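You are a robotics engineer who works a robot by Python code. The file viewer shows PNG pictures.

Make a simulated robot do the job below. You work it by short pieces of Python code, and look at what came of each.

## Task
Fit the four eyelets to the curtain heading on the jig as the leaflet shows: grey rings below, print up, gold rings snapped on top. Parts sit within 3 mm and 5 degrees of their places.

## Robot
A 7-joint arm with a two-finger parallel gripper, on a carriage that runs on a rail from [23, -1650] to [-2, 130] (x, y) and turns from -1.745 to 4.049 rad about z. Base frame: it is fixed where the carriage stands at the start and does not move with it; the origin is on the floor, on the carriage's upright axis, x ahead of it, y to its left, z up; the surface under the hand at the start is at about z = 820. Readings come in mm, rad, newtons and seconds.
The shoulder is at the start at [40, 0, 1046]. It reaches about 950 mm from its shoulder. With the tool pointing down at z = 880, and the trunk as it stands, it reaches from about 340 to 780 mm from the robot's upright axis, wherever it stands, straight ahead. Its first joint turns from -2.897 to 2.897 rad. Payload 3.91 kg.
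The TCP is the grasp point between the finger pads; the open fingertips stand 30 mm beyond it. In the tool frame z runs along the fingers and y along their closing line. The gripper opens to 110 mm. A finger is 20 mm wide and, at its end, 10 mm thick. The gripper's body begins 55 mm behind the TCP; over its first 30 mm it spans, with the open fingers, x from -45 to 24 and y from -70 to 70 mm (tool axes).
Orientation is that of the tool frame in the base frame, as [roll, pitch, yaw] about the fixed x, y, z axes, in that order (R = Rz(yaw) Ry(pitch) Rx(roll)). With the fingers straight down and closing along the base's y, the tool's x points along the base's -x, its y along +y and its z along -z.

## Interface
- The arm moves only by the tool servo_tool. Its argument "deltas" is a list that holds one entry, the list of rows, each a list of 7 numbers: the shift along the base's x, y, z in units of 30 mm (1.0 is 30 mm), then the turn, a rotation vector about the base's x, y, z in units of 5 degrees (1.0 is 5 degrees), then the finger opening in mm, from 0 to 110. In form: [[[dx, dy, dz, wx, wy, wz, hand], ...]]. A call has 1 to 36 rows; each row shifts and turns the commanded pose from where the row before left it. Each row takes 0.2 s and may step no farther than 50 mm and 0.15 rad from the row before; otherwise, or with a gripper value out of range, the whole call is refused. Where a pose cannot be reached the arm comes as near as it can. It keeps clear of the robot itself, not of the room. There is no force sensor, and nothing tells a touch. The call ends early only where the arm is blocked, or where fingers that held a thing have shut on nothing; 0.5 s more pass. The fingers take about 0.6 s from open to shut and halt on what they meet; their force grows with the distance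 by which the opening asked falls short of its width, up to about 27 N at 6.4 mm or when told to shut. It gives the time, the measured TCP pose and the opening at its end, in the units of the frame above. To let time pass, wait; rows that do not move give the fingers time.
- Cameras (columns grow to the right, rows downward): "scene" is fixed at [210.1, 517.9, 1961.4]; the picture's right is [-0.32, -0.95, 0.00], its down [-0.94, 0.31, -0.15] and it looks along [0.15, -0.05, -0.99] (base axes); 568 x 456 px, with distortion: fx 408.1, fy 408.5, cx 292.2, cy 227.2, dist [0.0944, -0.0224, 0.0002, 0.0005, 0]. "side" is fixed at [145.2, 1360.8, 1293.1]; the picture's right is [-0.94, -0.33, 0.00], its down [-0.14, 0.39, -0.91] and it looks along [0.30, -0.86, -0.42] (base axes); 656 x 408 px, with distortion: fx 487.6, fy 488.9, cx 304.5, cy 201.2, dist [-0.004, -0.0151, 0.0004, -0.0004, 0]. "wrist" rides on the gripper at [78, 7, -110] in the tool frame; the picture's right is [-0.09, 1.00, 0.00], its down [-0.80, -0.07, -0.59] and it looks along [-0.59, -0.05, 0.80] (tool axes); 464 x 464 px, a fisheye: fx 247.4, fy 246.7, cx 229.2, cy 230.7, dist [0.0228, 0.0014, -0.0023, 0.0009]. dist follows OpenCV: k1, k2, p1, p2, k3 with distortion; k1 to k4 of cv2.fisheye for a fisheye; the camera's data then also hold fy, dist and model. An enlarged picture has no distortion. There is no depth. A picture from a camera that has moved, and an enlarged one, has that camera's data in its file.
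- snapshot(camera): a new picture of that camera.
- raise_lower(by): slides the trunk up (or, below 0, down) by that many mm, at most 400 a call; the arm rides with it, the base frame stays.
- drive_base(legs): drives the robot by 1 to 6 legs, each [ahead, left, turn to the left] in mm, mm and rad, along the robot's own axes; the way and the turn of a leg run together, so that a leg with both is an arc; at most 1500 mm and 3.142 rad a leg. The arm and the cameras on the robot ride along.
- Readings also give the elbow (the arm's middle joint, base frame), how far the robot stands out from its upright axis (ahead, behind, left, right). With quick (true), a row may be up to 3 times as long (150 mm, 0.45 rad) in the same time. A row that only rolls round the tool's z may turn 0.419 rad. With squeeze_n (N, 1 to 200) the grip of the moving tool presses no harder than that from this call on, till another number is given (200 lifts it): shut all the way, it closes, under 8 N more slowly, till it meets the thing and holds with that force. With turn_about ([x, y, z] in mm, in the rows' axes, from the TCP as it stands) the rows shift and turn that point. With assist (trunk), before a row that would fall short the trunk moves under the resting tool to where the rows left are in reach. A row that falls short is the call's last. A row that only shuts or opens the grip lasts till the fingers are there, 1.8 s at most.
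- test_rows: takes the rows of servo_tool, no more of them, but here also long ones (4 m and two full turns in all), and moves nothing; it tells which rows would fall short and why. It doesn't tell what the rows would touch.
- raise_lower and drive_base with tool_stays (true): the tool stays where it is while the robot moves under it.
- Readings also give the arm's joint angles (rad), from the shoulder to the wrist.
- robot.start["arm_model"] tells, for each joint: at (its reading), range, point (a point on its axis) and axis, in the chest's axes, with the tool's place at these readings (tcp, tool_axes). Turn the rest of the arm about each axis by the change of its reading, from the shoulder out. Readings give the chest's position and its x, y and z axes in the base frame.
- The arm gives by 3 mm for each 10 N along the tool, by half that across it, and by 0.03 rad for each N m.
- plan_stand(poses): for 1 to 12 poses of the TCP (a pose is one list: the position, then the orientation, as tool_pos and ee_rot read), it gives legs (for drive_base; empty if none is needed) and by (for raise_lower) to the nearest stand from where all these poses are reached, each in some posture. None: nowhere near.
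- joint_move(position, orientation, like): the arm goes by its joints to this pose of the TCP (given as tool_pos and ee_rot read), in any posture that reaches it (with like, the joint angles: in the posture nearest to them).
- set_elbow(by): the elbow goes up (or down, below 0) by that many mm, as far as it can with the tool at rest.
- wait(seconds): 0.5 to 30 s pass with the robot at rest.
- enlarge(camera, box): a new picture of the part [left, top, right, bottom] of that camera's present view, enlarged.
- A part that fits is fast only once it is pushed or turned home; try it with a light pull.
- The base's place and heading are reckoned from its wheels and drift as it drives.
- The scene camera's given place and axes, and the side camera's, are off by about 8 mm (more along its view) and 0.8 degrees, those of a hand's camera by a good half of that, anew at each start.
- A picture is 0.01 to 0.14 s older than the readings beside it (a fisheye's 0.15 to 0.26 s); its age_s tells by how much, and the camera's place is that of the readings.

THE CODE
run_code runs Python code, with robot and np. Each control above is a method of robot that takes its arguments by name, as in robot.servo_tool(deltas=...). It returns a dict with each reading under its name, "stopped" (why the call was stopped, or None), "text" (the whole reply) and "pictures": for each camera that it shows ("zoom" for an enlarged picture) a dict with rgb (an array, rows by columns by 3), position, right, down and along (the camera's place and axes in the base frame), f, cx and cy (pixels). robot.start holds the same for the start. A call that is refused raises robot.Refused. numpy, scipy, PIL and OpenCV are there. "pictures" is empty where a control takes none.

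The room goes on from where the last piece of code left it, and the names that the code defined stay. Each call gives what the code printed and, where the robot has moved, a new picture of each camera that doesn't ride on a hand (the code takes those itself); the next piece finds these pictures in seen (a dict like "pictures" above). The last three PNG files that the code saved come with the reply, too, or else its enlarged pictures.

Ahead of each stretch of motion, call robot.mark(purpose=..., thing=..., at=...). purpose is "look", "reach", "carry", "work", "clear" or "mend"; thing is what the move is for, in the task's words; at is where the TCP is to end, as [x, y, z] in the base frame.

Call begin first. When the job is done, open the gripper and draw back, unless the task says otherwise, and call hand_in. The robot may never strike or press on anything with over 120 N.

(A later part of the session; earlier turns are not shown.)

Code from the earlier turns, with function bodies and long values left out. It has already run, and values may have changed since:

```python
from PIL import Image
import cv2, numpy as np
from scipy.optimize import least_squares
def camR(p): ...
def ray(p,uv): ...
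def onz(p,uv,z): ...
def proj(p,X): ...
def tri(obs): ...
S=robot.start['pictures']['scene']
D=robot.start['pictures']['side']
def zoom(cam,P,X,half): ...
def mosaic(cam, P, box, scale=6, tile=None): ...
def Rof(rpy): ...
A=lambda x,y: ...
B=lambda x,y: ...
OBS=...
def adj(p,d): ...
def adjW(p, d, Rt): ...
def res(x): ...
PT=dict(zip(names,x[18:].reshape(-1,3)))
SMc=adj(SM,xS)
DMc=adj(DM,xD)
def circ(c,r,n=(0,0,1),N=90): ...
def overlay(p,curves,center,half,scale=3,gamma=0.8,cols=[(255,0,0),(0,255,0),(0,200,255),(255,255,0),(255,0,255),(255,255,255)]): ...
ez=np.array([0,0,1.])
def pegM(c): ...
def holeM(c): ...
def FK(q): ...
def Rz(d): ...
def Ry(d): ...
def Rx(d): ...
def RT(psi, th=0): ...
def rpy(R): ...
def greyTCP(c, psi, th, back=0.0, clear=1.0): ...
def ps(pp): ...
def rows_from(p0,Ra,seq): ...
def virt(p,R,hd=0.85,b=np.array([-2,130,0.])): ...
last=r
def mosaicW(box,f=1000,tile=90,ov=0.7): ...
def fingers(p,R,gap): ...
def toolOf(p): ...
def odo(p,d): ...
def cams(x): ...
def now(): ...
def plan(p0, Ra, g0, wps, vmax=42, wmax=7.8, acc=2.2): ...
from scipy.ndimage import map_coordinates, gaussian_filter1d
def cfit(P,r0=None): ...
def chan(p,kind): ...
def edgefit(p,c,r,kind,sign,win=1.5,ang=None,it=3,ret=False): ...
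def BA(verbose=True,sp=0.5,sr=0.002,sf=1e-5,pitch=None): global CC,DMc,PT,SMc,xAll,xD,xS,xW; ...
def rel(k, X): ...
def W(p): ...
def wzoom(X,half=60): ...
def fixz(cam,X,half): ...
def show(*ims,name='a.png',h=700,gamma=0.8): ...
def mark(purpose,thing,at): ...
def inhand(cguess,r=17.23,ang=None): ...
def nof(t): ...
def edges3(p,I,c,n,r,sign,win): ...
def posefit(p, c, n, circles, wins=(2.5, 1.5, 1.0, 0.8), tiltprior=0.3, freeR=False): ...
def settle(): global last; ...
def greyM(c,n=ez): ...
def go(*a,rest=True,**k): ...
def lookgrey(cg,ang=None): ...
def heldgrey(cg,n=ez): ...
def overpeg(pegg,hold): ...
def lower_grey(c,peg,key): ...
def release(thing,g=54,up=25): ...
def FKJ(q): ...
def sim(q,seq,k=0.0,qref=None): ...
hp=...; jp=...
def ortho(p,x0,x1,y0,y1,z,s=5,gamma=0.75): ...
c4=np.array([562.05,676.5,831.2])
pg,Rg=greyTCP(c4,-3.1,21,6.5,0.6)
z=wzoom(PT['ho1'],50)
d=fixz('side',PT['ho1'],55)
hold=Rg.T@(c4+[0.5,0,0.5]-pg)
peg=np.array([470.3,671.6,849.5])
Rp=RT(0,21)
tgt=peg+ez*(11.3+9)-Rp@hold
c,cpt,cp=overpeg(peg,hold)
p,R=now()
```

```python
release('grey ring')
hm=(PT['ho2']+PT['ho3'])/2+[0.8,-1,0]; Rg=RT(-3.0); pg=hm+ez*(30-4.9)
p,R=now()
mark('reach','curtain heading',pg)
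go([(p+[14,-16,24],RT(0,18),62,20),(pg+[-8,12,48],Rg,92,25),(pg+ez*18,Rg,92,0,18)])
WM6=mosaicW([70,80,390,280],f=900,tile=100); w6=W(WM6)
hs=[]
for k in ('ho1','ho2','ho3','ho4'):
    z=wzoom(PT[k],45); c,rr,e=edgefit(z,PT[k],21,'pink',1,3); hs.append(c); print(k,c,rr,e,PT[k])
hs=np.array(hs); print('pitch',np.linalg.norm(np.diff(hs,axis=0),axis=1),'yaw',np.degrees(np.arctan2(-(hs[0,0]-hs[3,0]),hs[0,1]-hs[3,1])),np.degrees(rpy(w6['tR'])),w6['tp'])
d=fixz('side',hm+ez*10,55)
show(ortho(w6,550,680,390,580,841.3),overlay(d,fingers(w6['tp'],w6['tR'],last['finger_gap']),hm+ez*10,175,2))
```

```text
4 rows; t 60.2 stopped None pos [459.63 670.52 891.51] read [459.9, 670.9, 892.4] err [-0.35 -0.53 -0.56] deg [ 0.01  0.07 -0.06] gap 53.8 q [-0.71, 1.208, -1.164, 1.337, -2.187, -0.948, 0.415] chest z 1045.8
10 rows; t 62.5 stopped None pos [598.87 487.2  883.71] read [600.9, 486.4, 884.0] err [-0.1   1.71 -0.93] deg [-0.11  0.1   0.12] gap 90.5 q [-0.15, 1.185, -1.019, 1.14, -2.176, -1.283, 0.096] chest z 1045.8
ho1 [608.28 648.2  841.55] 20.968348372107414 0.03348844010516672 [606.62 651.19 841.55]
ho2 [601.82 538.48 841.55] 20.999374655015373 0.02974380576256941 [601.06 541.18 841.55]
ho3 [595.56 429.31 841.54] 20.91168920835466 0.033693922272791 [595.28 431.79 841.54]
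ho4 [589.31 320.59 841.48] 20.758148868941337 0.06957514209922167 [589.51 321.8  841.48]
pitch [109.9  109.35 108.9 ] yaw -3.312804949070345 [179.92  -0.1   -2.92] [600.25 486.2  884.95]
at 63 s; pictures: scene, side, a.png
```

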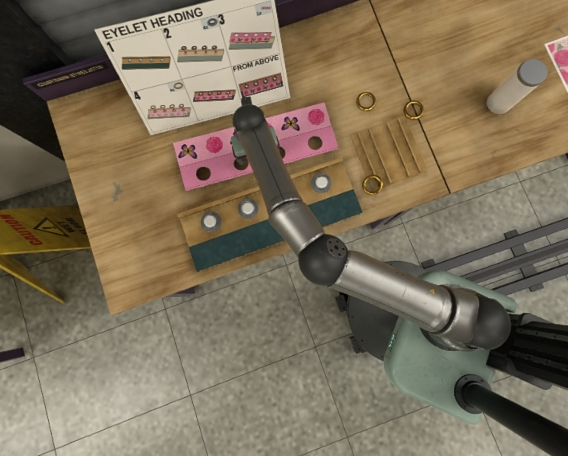

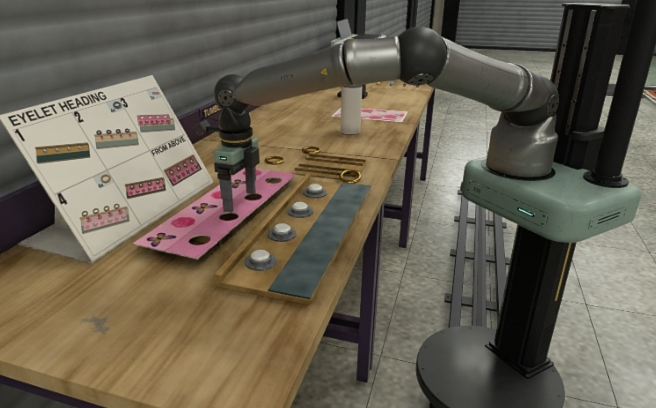

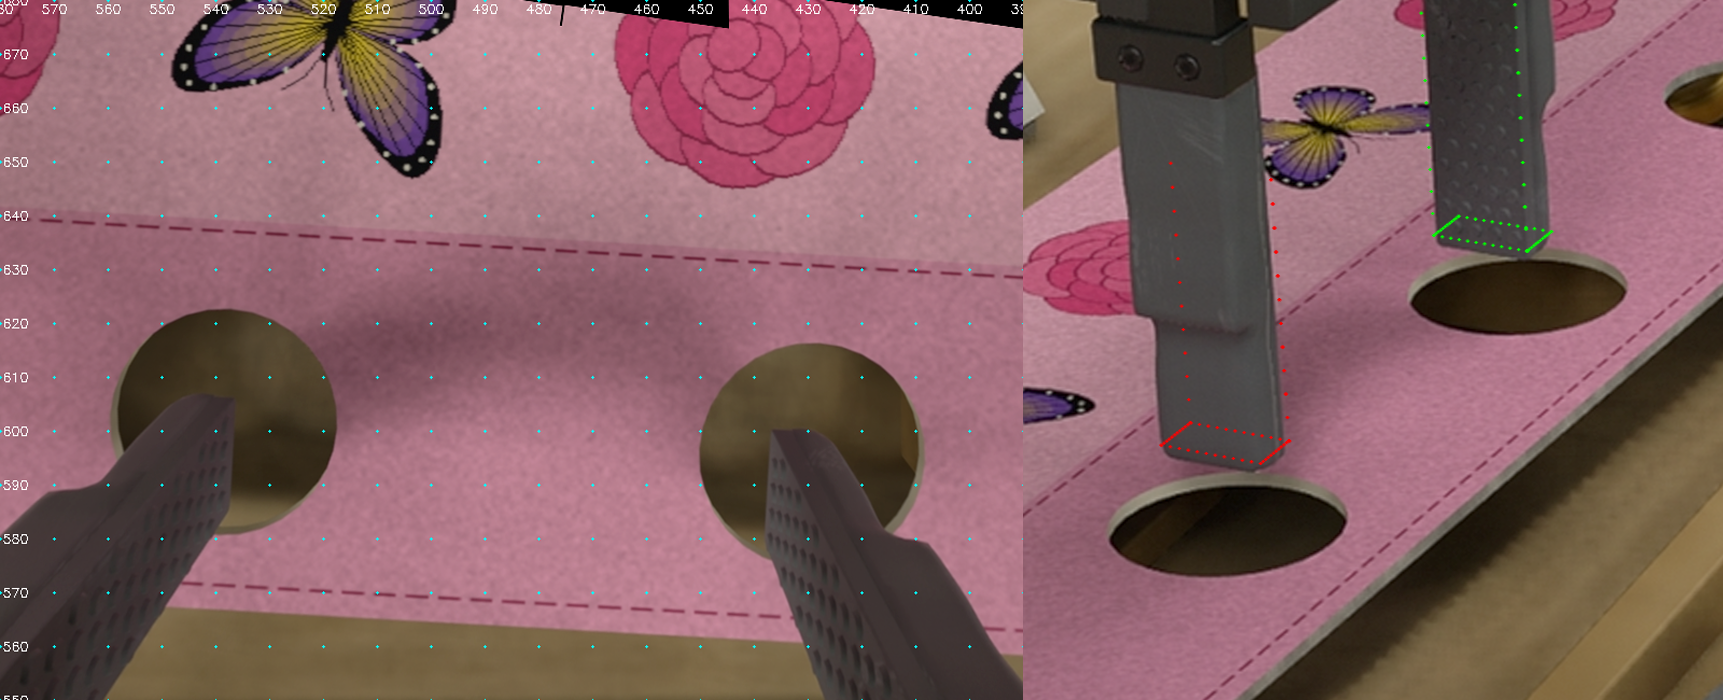

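```python
pg=np.array([598.4,483.9,866.2]);Rg=RT(-3.1)
go([(pg+ez*10,Rg,88,3),(pg,Rg,84,0)],tail=[0,0],vmax=9)
print(last['finger_gap'],last['tool_pos'],now()[0])
def holes(guess,show_=True):
    hs=[]
    for g in guess:
        z=wzoom(g,45); c,rr,e=edgefit(z,g,21,'pink',1,3); hs.append(c)
        if show_: print(c,round(rr,2),round(e,2),'tool',z['tR'].T@(c-z['tp']))
    hs=np.array(hs); print('pitch',np.linalg.norm(np.diff(hs,axis=0),axis=1),'yaw',np.degrees(np.arctan((hs[3,0]-hs[0,0])/(hs[0,1]-hs[3,1])))); return hs
hs=holes([PT[k] for k in ('ho1','ho2','ho3','ho4')])
tp,tR=now(); HT=(hs-tp)@tR
WM7=mosaicW([70,20,390,280],f=900,tile=100); w7=W(WM7)
d=fixz('side',hm+ez*10,55)
show(ortho(w7,550,680,390,580,841.3),overlay(d,fingers(tp,tR,last['finger_gap'])+[circ(PT['ho2'],21),circ(PT['ho3'],21)],hm+ez*5,140,2.5))
```

```text
7 rows; t 64.9 stopped None pos [597.62 484.56 865.27] read [597.1, 483.7, 865.3] err [-0.78  0.66 -0.93] deg [-0.16 -0.   -0.11] gap 68.6 q [-0.155, 1.201, -1.009, 1.171, -2.162, -1.248, 0.082] chest z 1045.8
68.6 [597.3, 483.7, 865.3] [597.84 484.58 865.26]
[608.19 647.26 841.55] 20.79 0.03 tool [   1.19 -163.06   23.27]
[601.29 538.64 841.55] 20.82 0.04 tool [  0.4  -54.23  23.57]
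[594.55 430.47 841.54] 20.73 0.03 tool [-0.25 54.15 23.87]
[587.75 322.55 841.48] 20.63 0.07 tool [ -0.97 162.28  24.22]
pitch [108.84 108.38 108.14] yaw -3.6012451446516756
at 65 s; pictures: scene, side, a.png
```

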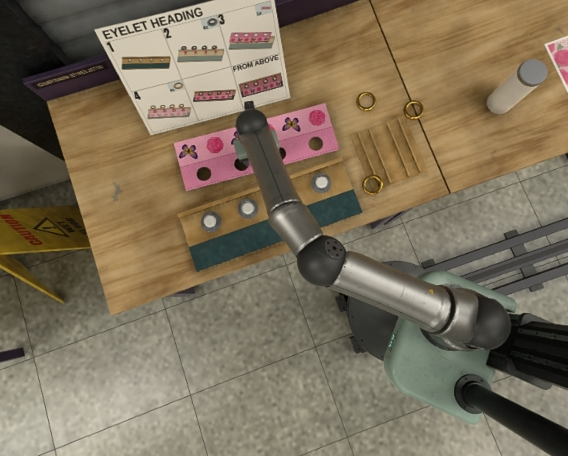

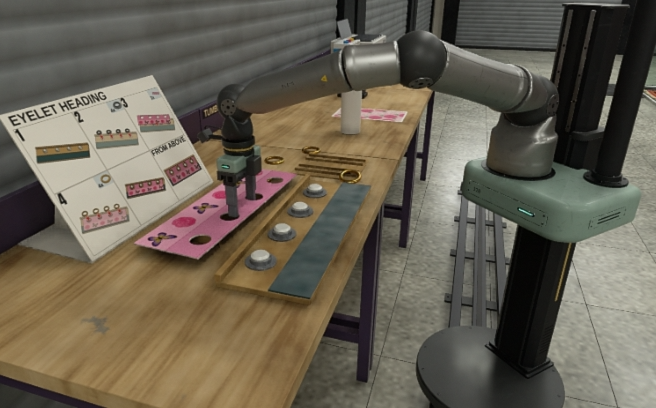

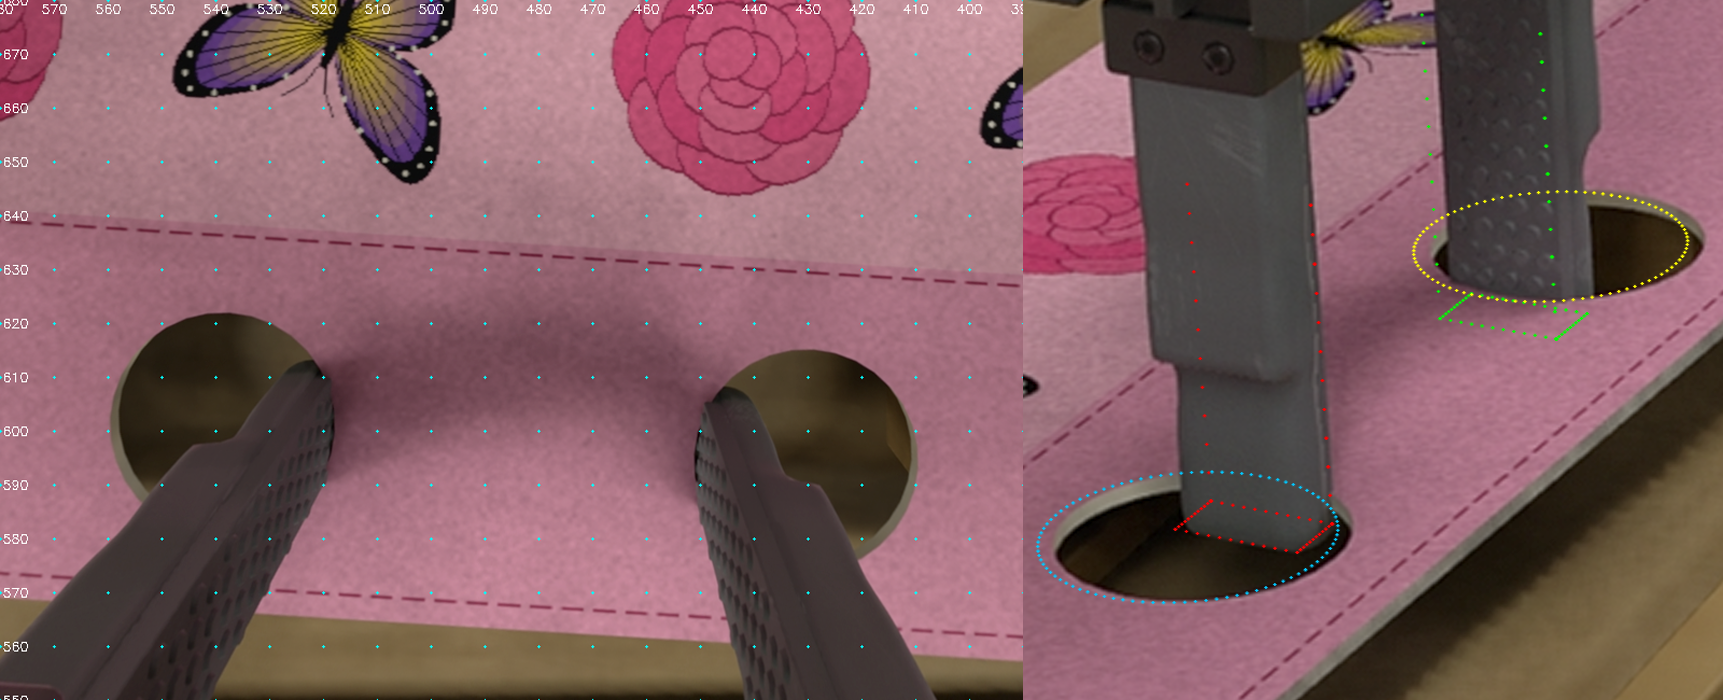

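```python
p,R=now()
jm=(PT['p2']+PT['p3'])/2
mark('carry','curtain heading',jm+ez*32)
go([(p+ez*15,R,0,8,10),(p+[-12,0,42],R,0,0,20)])
tp,tR=now(); HT0=np.array([[0,y,25.5] for y in (-165,-55,55,165)])
hs=holes(HT0@tR.T+tp); print(last['finger_gap'])
def outline(tp,tR,h=25.5):
    v=np.array([[-35,-225,h],[110,-225,h],[110,225,h],[-35,225,h],[-35,-225,h]])
    return [np.vstack([np.linspace(a,b,60) for a,b in zip(v[:-1],v[1:])])@tR.T+tp]+[circ(tp+tR@[0,y,h],21,-tR[:,2],40) for y in (-165,-55,55,165)]
d=fixz('side',tp+[30,30,-25],110)
show(overlay(d,outline(tp,tR),tp+[30,50,-25],300,2),h=1100)
```

```text
6 rows; t 67.1 stopped None pos [583.4  484.39 906.74] read [584.1, 485.1, 906.4] err [-2.43 -0.19 -0.52] deg [0.08 0.12 0.03] gap 68.6 q [-0.195, 1.129, -1.04, 1.216, -2.196, -1.288, 0.086] chest z 1045.8
[592.63 650.02 881.28] 21.21 0.03 tool [  -0.01 -165.84   25.5 ]
[585.81 539.52 881.36] 21.14 0.03 tool [ -0.68 -55.13  25.5 ]
[579.17 429.84 881.44] 21.0 0.03 tool [-1.21 54.75 25.5 ]
[572.62 321.03 881.52] 20.85 0.03 tool [ -1.71 163.76  25.5 ]
pitch [110.71 109.88 109.01] yaw -3.480208285641197
68.6
at 68 s; pictures: scene, side, a.png
```

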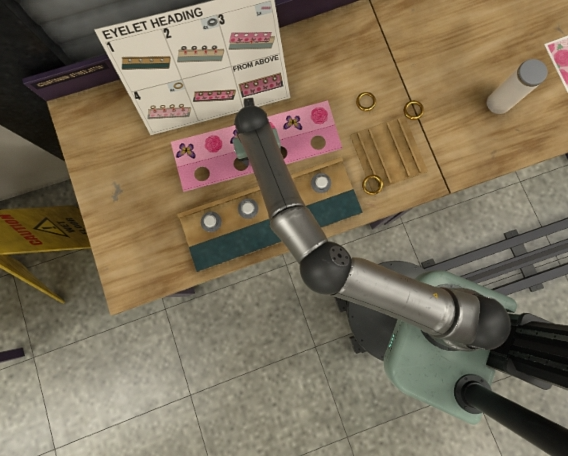

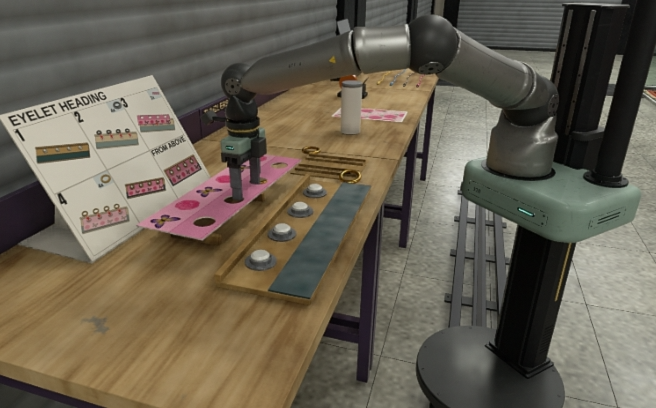

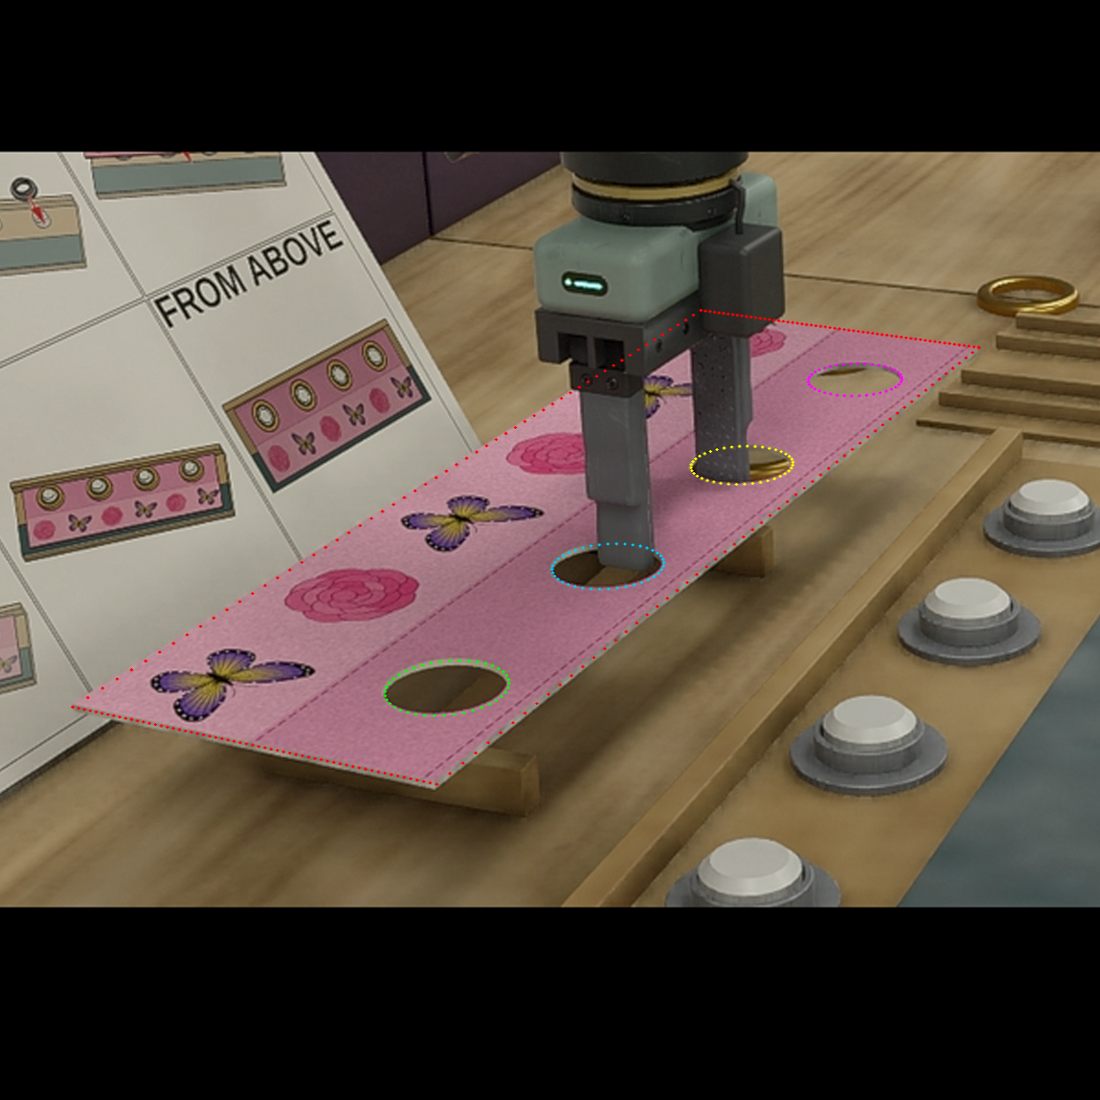

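```python
COL={};ims=[]
for k in ('p1','p2','p3','p4'):
    for cam,half in (('scene',47),('side',54)):
        if k=='p3' and cam=='scene': continue
        d=fixz(cam,PT[k],half); COL[k,cam]=d
        if cam=='scene':
            a=edgefit(d,PT[k]-ez*17,29,'sat',1,2); b=edgefit(d,PT[k]-ez*4,17,'lum',-1,1.5)
            print(k,cam,'flange',a,'peg',b)
            ims.append(overlay(d,[circ(a[0],a[1]),circ(b[0],b[1])],PT[k],75,3))
show(*ims,h=450)
print('jig yaw',np.degrees(np.arctan((PT['p4'][0]-PT['p1'][0])/(PT['p1'][1]-PT['p4'][1]))),jm)
p,R=now()
jm=np.mean([PT[k] for k in ('p1','p2','p3','p4')],0)
Rj=RT(180.75,-10); tgt=jm+[-2,-0.5,6+14]-Rj@np.array([0,0,25.5])
wpsH=[(np.array([505,495,918.]),RT(18),0,35),(np.array([478,503,920.]),RT(100),0,10),(tgt+ez*14,RT(172,-4),0,6),(tgt,Rj,0,0,8)]
seq=go(wpsH,test=True,wmax=7,vmax=25,acc=2.5)
ext=np.array([[o[:,0].max(),o[:,0].min(),o[:,2].min()] for o in (outline(a,b,28)[0] for a,b,g in seq)]); print(ext.T.round(0))
print('leaflet edge',PT['lfB'],onz(SMc,OBS['lfA']['S'],824))
```

```text
p1 scene flange (array([469.67, 672.75, 832.86]), np.float64(29.073172396852346), np.float64(0.057828040068418574)) peg (array([469.97, 672.71, 845.86]), np.float64(16.926776410643495), np.float64(0.05018956039653588))
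p2 scene flange (array([472.12, 563.29, 832.87]), np.float64(29.02218223264179), np.float64(0.05017441611963491)) peg (array([471.33, 563.01, 845.87]), np.float64(16.940194148481535), np.float64(0.04918433309306103))
p4 scene flange (array([474.81, 343.98, 832.81]), np.float64(29.053545103331338), np.float64(0.054649222237115325)) peg (array([474.43, 343.66, 845.81]), np.float64(16.910254289581623), np.float64(0.05250406466644364))
jig yaw 0.7464874450355674 [471.65 507.91 849.89]
TEST 30 every row is in reach
[[696. 682. 682. 688. 700. 712. 722. 731. 737. 740. 741. 738. 731. 721. 708. 708. 706. 700. 692. 681. 667. 650. 631. 610. 587. 562. 537. 515. 505. 508.]
 [536. 523. 477. 434. 400. 371. 345. 322. 303. 287. 275. 265. 259. 256. 257. 244. 234. 228. 225. 226. 231. 239. 251. 265. 283. 303. 326. 348. 360. 359.]
 [879. 881. 885. 887. 888. 889. 890. 890. 891. 891. 891. 891. 891. 891. 890. 889. 888. 887. 885. 883. 882. 880. 878. 877. 875. 872. 868. 859. 851. 848.]]
leaflet edge [748.64 342.92 824.92] [[769.92 761.08 824.  ]]
at 68 s; pictures: scene, side, a.png
```

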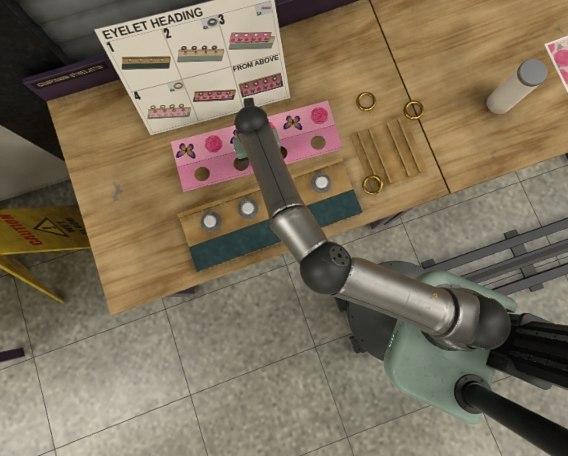

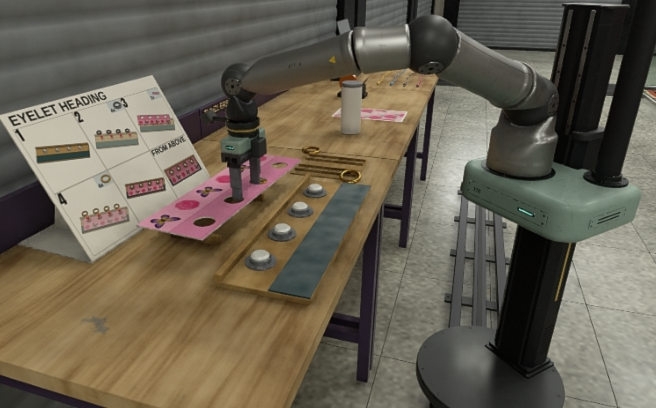

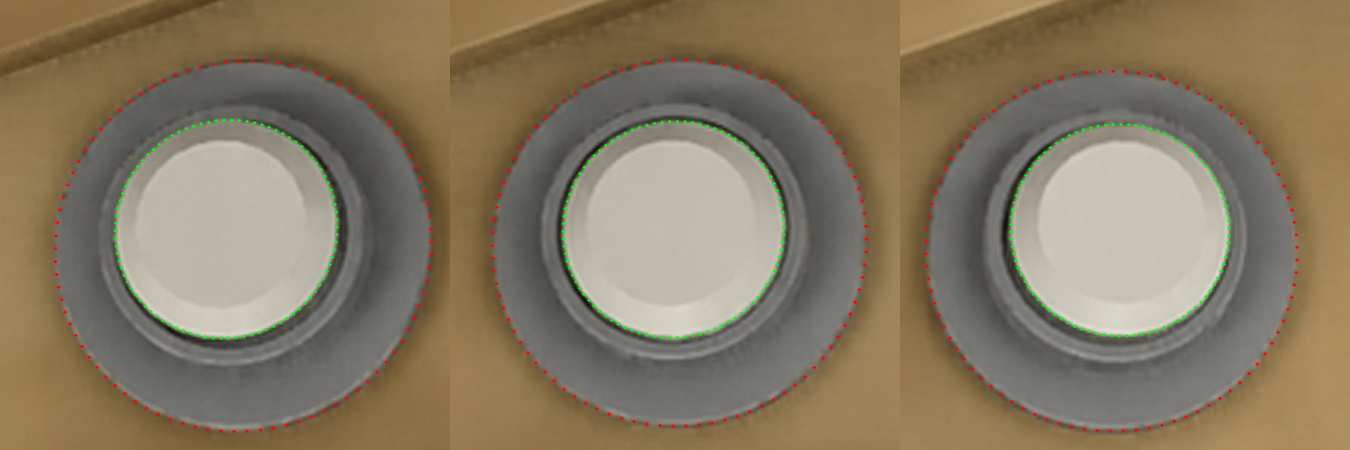

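```python
go(wpsH,wmax=7,vmax=25,acc=2.5)
tp,tR=now(); print(tp,np.degrees(rpy(tR)),last['finger_gap'])
w=robot.snapshot(camera='wrist')['pictures']['wrist']
d=fixz('side',tp+[-30,50,-25],110)
show(w,overlay(d,outline(tp,tR),tp+[-30,60,-25],230,2),h=920)
```

```text
30 rows; t 74.0 stopped None pos [466.89 505.96 895.58] read [467.9, 506.4, 895.3] err [ 1.63 -1.29  0.61] deg [ 0.17 -0.04 -0.22] gap 68.6 q [-0.311, 0.723, -0.602, 1.737, -2.695, -0.682, -2.793] chest z 1045.9
[466.83 505.86 895.52] [ 179.84   10.01 -179.55] 68.6
at 74 s; pictures: scene, side, a.png
```

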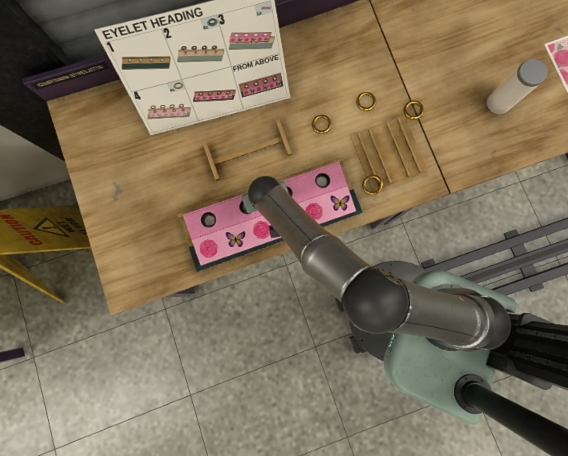

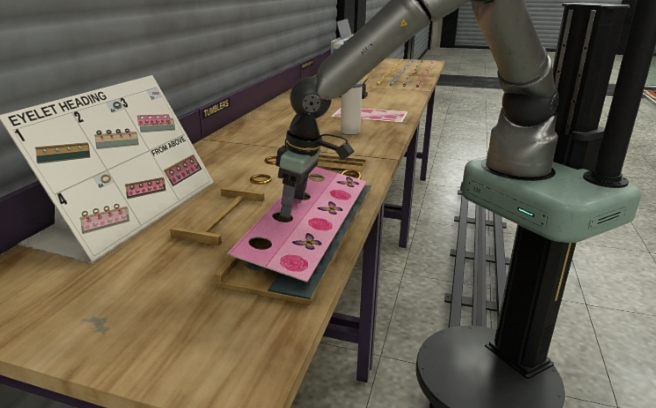

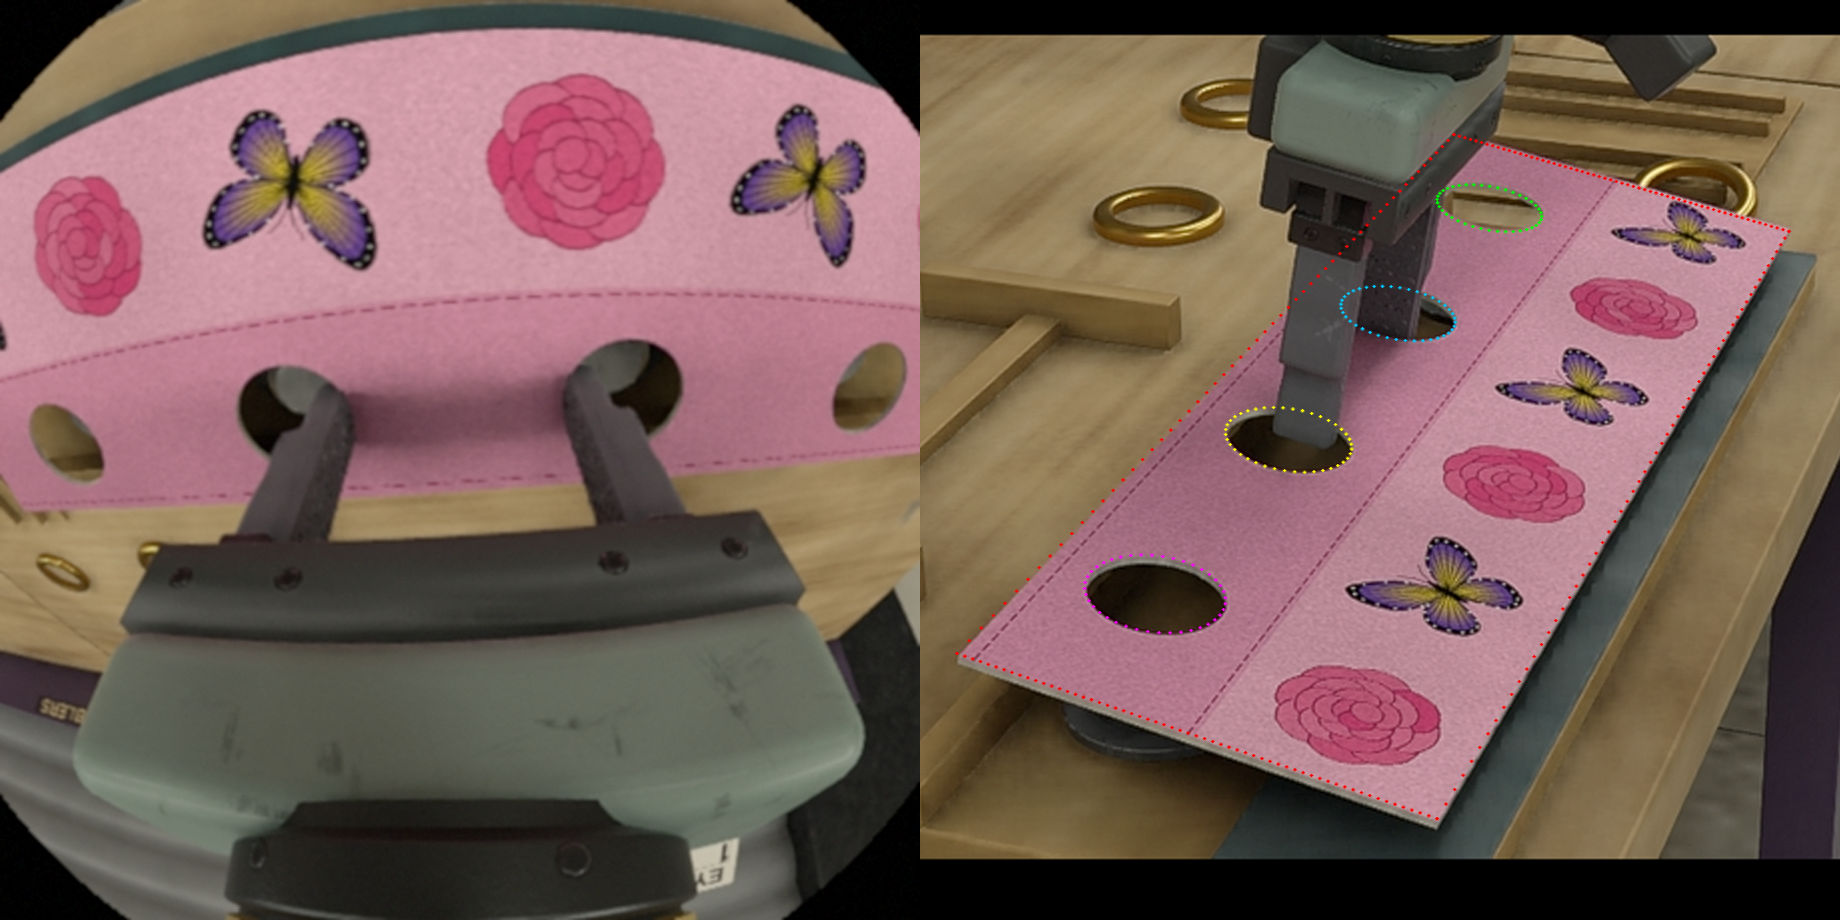

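```python
def fixm(cam,box):
    Pn,Pc=(S,SMc) if cam=='scene' else (D,DMc)
    return dict(mosaic(cam,Pn,box),**{k:Pc[k] for k in ('position','right','down','along')})
# heading frame: origin mid-holes on the top face, +x to the fence edge, z up
def hmodel(L=224.6,a=35,b=109.6,r=21,pt=109.85):
    P=[];N=[];T=[]
    for y in np.linspace(-L+6,L-6,70): P+=[[a,y,0],[-b,y,0]];N+=[[1,0,0],[-1,0,0]];T+=[0,1]
    for x in np.linspace(-b+6,a-6,30): P+=[[x,L,0],[x,-L,0]];N+=[[0,1,0],[0,-1,0]];T+=[2,2]
    for y in (1.5,.5,-.5,-1.5):
        for u in circ([0,0,0],1,N=60): P.append(u*r+[0,y*pt,0]);N.append(-u);T.append(3)
    return np.array(P,float),np.array(N,float),np.array(T)
def hfit(views,c,R,wins=(4,2,1.2),flat=False):
    P,N,T=hmodel(); Is=[cv2.GaussianBlur(chan(p,'pink'),(0,0),0.8) for p in views]
    for win in wins:
        E=[]
        for p,I in zip(views,Is):
            rr=np.arange(-win,win,0.05);X=(P[:,None]+N[:,None]*rr[None,:,None])@R.T+c;uv=proj(p,X.reshape(-1,3))
            v=map_coordinates(I,[uv[:,1],uv[:,0]],order=1,mode='nearest').reshape(len(P),-1)
            g=-gaussian_filter1d(v,4,axis=1,order=1,mode='nearest');j=g.argmax(1);ok=(v[:,0]-v[:,-1]>22)&(j>2)&(j<len(rr)-3)
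            E.append((ray(p,uv.reshape(len(P),-1,2)[np.arange(len(P)),j][ok]),ok))
        def f(x):
            R1=cv2.Rodrigues(x[3:6]/200)[0]@R;c1=c+x[:3];out=[]
            for p,(d,ok) in zip(views,E):
                o=R1.T@(p['position']-c1);dd=d@R1;X=o-dd*(o[2]/dd[:,2])[:,None]
                t=np.cross(ez,N[ok]);m=np.cross(t,dd);m/=np.linalg.norm(m,axis=1,keepdims=True)
                out.append((((X-P[ok]*(1+x[10]/200))*N[ok]).sum(1)-x[6:10][T[ok]])*abs((m*N[ok]).sum(1)))
            return np.r_[np.concatenate(out),x[6:]*0.5,x[2:5]*(100 if flat else 0)]
        s=least_squares(f,np.zeros(11),loss='cauchy',f_scale=win/6);c=c+s.x[:3];R=cv2.Rodrigues(s.x[3:6]/200)[0]@R
    print('heading',c,'rpy',np.degrees(rpy(R)),'dims',s.x[6:],'n',[int(ok.sum()) for d,ok in E],'med',np.median(abs(s.fun)).round(3))
    return c,R
SM2=fixm('scene',[172,150,368,275]);DM2=fixm('side',[210,160,375,305])
cH,RH=hfit([SM2,DM2],tp+tR@[0,0,25.5],tR@np.diag([-1.,1,-1]))
hfit([SMc,DMc],(PT['ho2']+PT['ho3'])/2,Rz(177))
PE=np.array([edgefit(SMc,PT[k]-ez*4,17,'lum',-1,1.5)[0] for k in ('p1','p2','p3','p4')]);print(PE,PE.mean(0))
WM8=mosaicW([100,150,360,250],f=1400,tile=80); w8=W(WM8)
cW,RW=hfit([W(mosaicW([10,10,454,280],f=600,tile=150))],tp+tR@[0,0,25.5],tR@np.diag([-1.,1,-1]))
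im=overlay(w8,[circ(PT[k],12.9) for k in ('p2','p3')]+[circ(PT[k]-ez*4,17) for k in ('p2','p3')],jm,750,1,0.55)[500:1100]
show(im,h=600)
```

```text
heading [469.8  508.15 871.53] rpy [-0.02 -9.84  0.46] dims [-0.03  0.29  0.15  0.03 -0.2 ] n [334, 342] med 0.053
heading [598.16 486.6  841.71] rpy [ -0.02  -0.11 177.01] dims [ 0.09  0.39  0.13 -0.   -0.24] n [440, 421] med 0.077
[[469.97 672.85 845.86]
 [471.48 563.14 845.87]
 [472.97 453.41 845.9 ]
 [474.51 343.69 845.81]] [472.23 508.27 845.86]
heading [472.12 505.85 870.57] rpy [-0.03 -9.93 -0.04] dims [-0.05  0.34  0.21  0.02 -0.02] n [302] med 0.034
at 74 s; pictures: a.png
```

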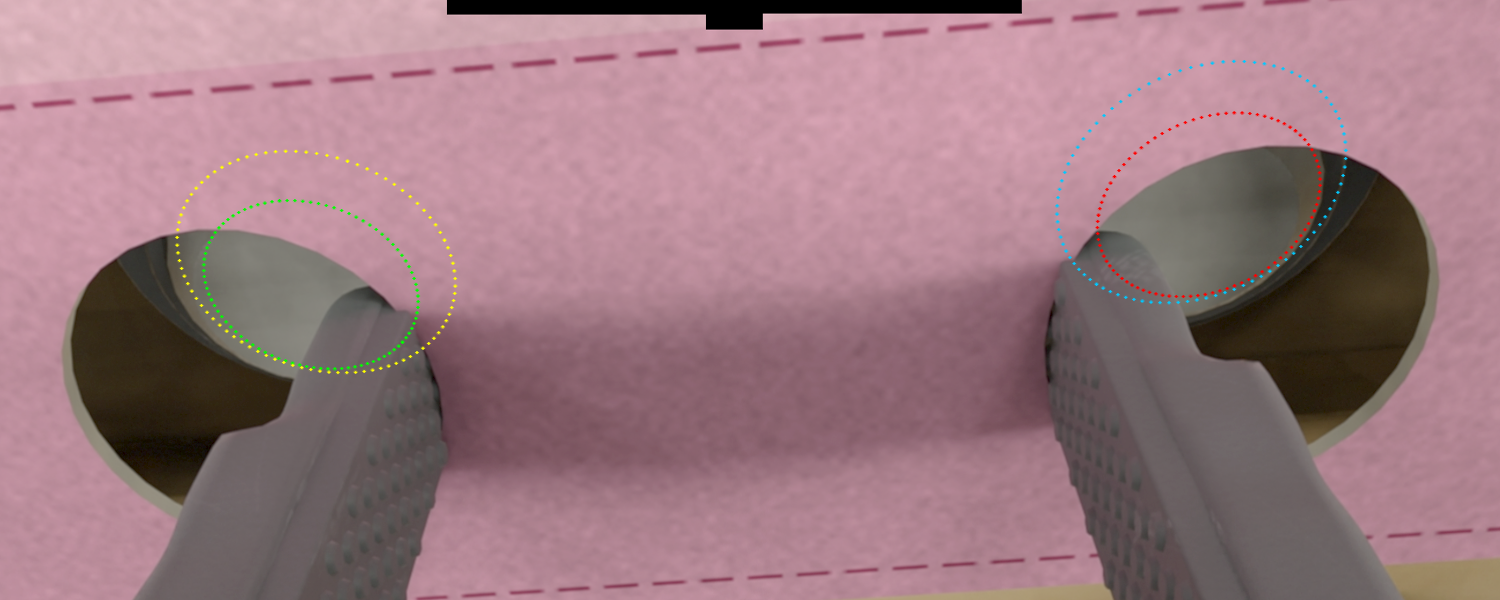

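```python
def hmove(cH,RH,cT,RTg):
    tp,tR=now(); dR=RTg@RH.T; o=tR@np.array([0,0,25.5])
    return tp+o+(cT-cH)-dR@o,dR@tR
cT=np.array([470.45,508.4,856.4]);RTg=Rz(0.83)@Ry(-10.5)
p1_,R1_=hmove(cH,RH,cT,RTg)
go([(p1_+ez*6,R1_,0,2),(p1_,R1_,0,0)],vmax=5)
SM2=fixm('scene',[172,150,368,275]);DM2=fixm('side',[210,160,375,305])
cH,RH=hfit([SM2,DM2],cT,RTg)
WM8=mosaicW([100,150,360,250],f=1400,tile=80); w8=W(WM8)
im=overlay(w8,[],jm,750,1,0.55)[500:1000]
a=cv2.resize(SM2['rgb'],(750,500));b=cv2.resize(DM2['rgb'][-660:,:990],(750,500))
Image.fromarray(np.vstack([im,np.hstack([a,b])])).save('a.png')
```

```text
6 rows; t 75.7 stopped None pos [468.4  506.32 880.69] read [468.6, 507.1, 883.7] err [1.21 0.25 0.34] deg [-0.22  0.04  0.19] gap 68.6 q [-0.3, 0.745, -0.588, 1.74, -2.684, -0.648, -2.806] chest z 1046.1
heading [472.13 508.4  858.31] rpy [ -0.12 -10.52   0.99] dims [-0.01  0.31  0.14  0.04 -0.18] n [341, 339] med 0.049
at 76 s; pictures: scene, side, a.png
```

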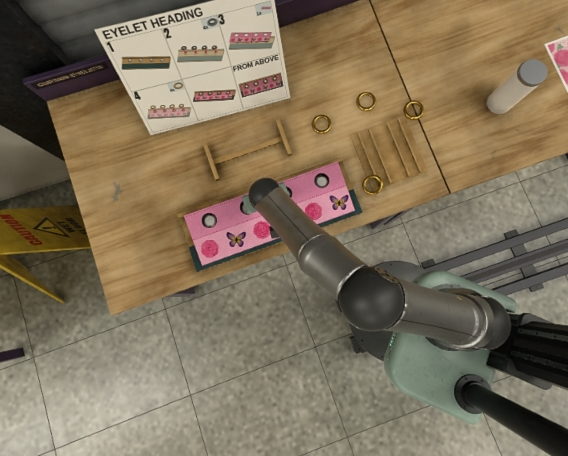

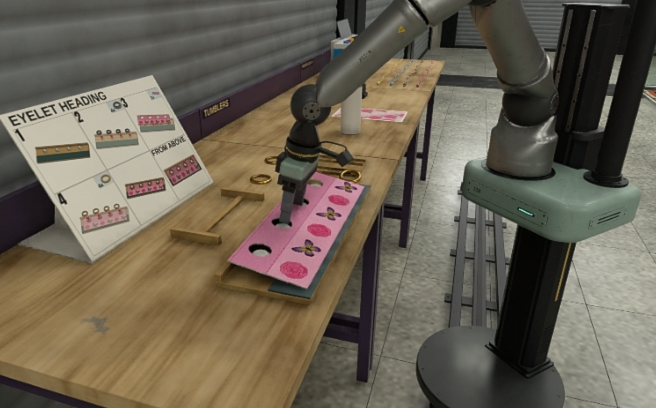

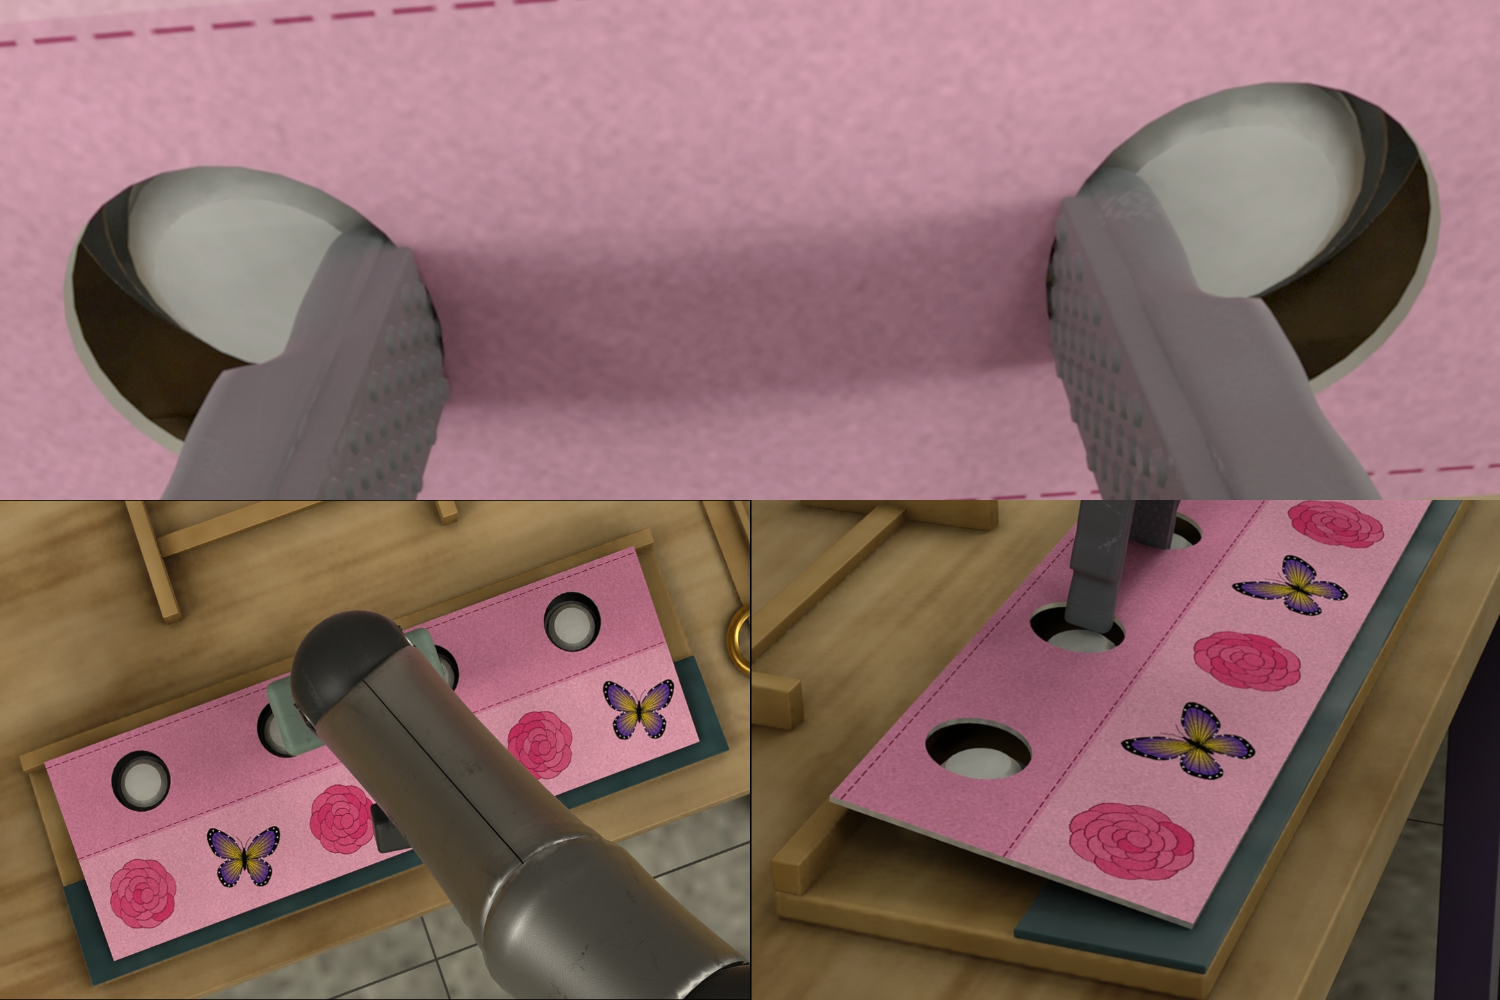

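```python
p1_,R1_=hmove(cH,RH,cT,RTg)
tp,tR=now()
go([(np.r_[p1_[:2],tp[2]-0.6],R1_,0,0.3),(p1_,R1_,0,0)],vmax=2,acc=1)
SM2=fixm('scene',[172,150,368,275]);DM2=fixm('side',[210,160,375,305])
cH,RH=hfit([SM2,DM2],cT,RTg)
e=np.array([[-109.9,y,-2.4] for y in (-224,224)])@RH.T+cH; print(e)
show(DM2['rgb'][-420:,:750],h=600)
```

```text
3 rows; t 76.9 stopped None pos [467.44 505.86 882.43] read [468.5, 507.1, 883.7] err [ 0.64 -0.41  3.59] deg [-0.07 -0.19  0.17] gap 68.6 q [-0.302, 0.745, -0.588, 1.744, -2.686, -0.642, -2.806] chest z 1046.0
heading [472.   508.4  858.29] rpy [ -0.08 -10.66   1.09] dims [-0.01  0.29  0.14  0.05 -0.17] n [341, 337] med 0.051
[[368.66 282.39 835.91]
 [360.26 730.31 835.29]]
at 77 s; pictures: scene, side, a.png
```

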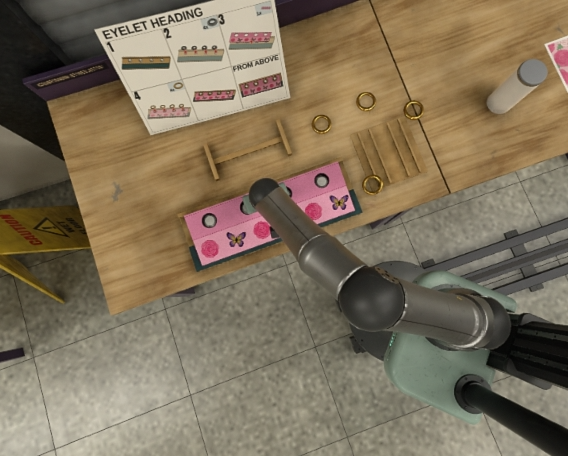

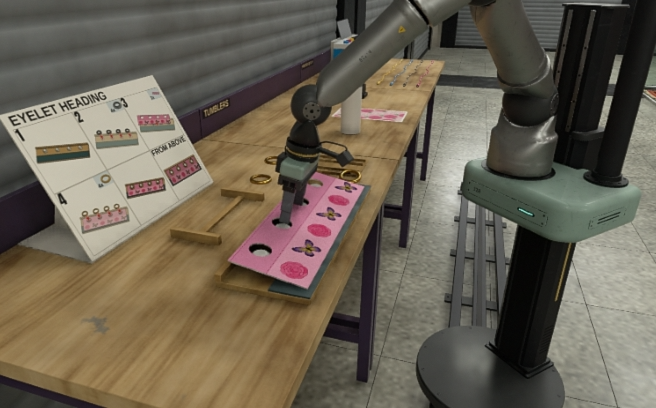

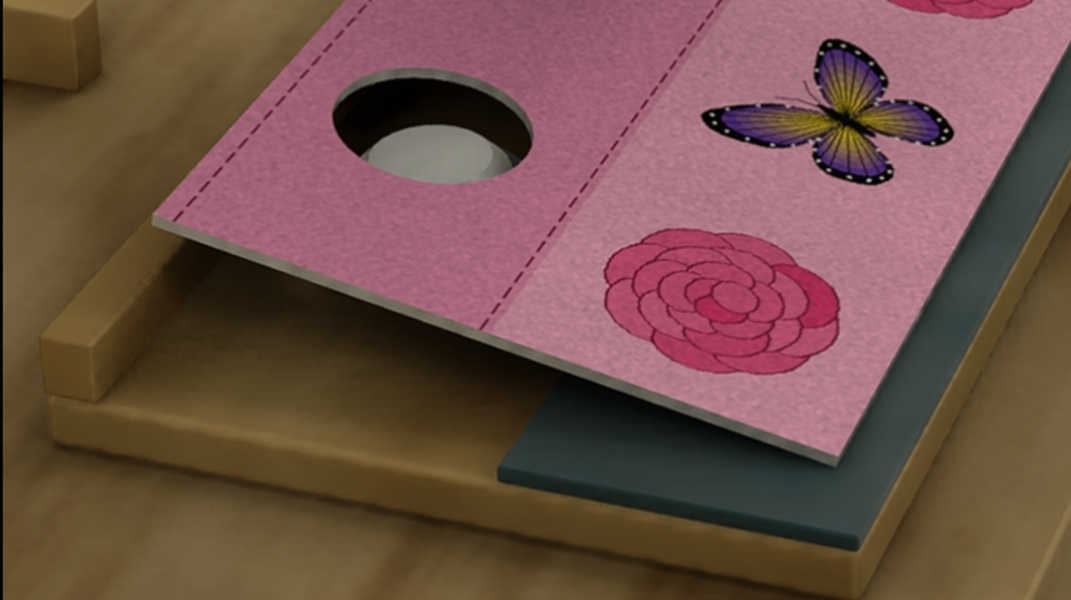

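```python
for q in ([-0.311,0.723,-0.602,1.737,-2.695,-0.682,-2.793],[-0.3,0.745,-0.588,1.74,-2.684,-0.648,-2.806],last['joint angles']):
    a,b,_=FKJ(q);print(a,np.degrees(rpy(b)))
print(last['text'])
d=fixz('side',PT['p2'],54)
RHt=RH@np.diag([-1.,1,-1]);tpH=cH-RHt@[0,0,25.5]
i1=overlay(d,fingers(tpH,RHt,68.6)+[circ(PE[1]+ez*4,13)],PT['p2']+ez*5,80,4.5,0.55)
d0=COL['p2','side']
i2=overlay(d0,[circ(PE[1]+ez*4,13),circ(PE[1],17),circ(PE[1]-ez*3.7,20.3),circ(PE[1]-ez*11.5,29),circ(PE[1]-ez*15,29)],PT['p2']-ez*8,100,3.6,0.7)
show(i1,i2,h=720)
```

```text
[467.02 507.06 896.34] [ 179.9     9.95 -179.36]
[469.59 506.92 883.16] [ 179.94   10.5  -179.02]
[469.04 506.55 882.27] [-179.95   10.68 -178.88]
t: 77.4
tool_pos: [468.4, 507.1, 883.7]
ee_rot: [-3.141, 0.189, -3.124]
finger_gap: 68.6
joint angles: [-0.302, 0.745, -0.588, 1.744, -2.686, -0.642, -2.806]
elbow: [161.6, 404.5, 1302.9]
trunk travel left (down, up): [-491.0, 99.0]
robot x, y, heading: [-0.5, 126.0, 0.837]
stands out: [645.0, 1535.0, 274.0, 1444.0]
chest position: [-1.3, 129.5, 1046.0]
chest axes: [[0.672, 0.7406, 0.0002], [-0.7406, 0.672, 0.0001], [-0.0001, -0.0002, 1.0]]
at 77 s; pictures: a.png
```

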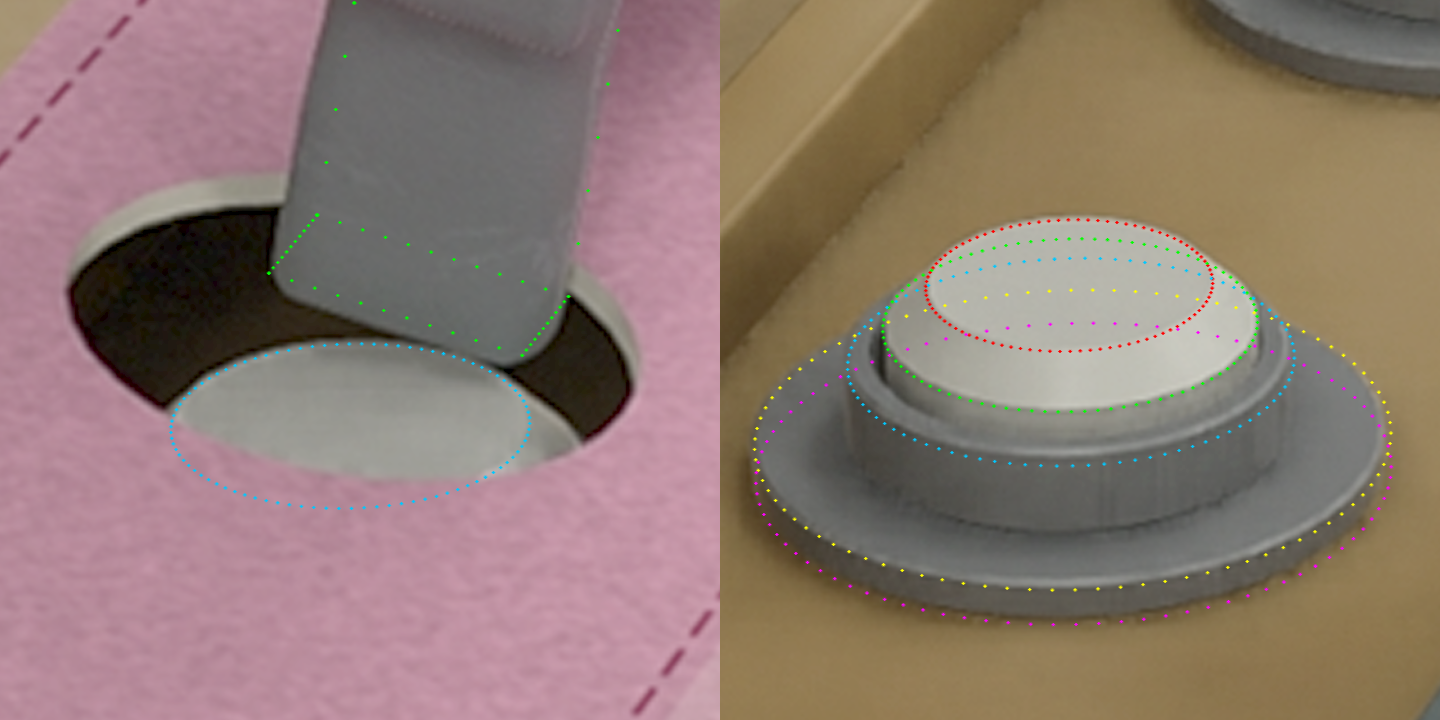

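```python
def nudge(d,dyaw=0,dtilt=0,droll=0,n=2):
    tp,tR=now(); dR=Rz(dyaw)@Ry(-dtilt)@Rx(droll); o=tR@np.array([0,0,25.5])
    go([(tp+o+np.array(d)-dR@o,dR@tR,0,0)],vmax=max(np.linalg.norm(d),0.5)/(n-1),acc=0.99)
def hmeasure():
    global cH,RH,SM2,DM2
    SM2=fixm('scene',[172,150,368,275]);DM2=fixm('side',[210,160,375,305])
    cH,RH=hfit([SM2,DM2],cH,RH)
    print(np.array([[-109.9,y,-2.5] for y in (-224,224)])@RH.T+cH)
nudge([1.0,0,4.4],0.05,0.5,n=3); hmeasure()
show(DM2['rgb'][-420:,:750],h=500)
```

```text
3 rows; t 78.5 stopped None pos [466.68 506.99 880.78] read [466.5, 506.2, 882.3] err [-1.51  1.14 -5.96] deg [ 0.14  0.32 -0.28] gap 68.6 q [-0.307, 0.74, -0.59, 1.752, -2.686, -0.634, -2.801] chest z 1045.9
heading [470.5  508.49 858.17] rpy [  0.01 -10.76   0.74] dims [ 0.03  0.32  0.17  0.04 -0.2 ] n [339, 337] med 0.052
[[365.91 283.12 835.17]
 [360.1  731.08 835.24]]
at 79 s; pictures: scene, side, a.png
```

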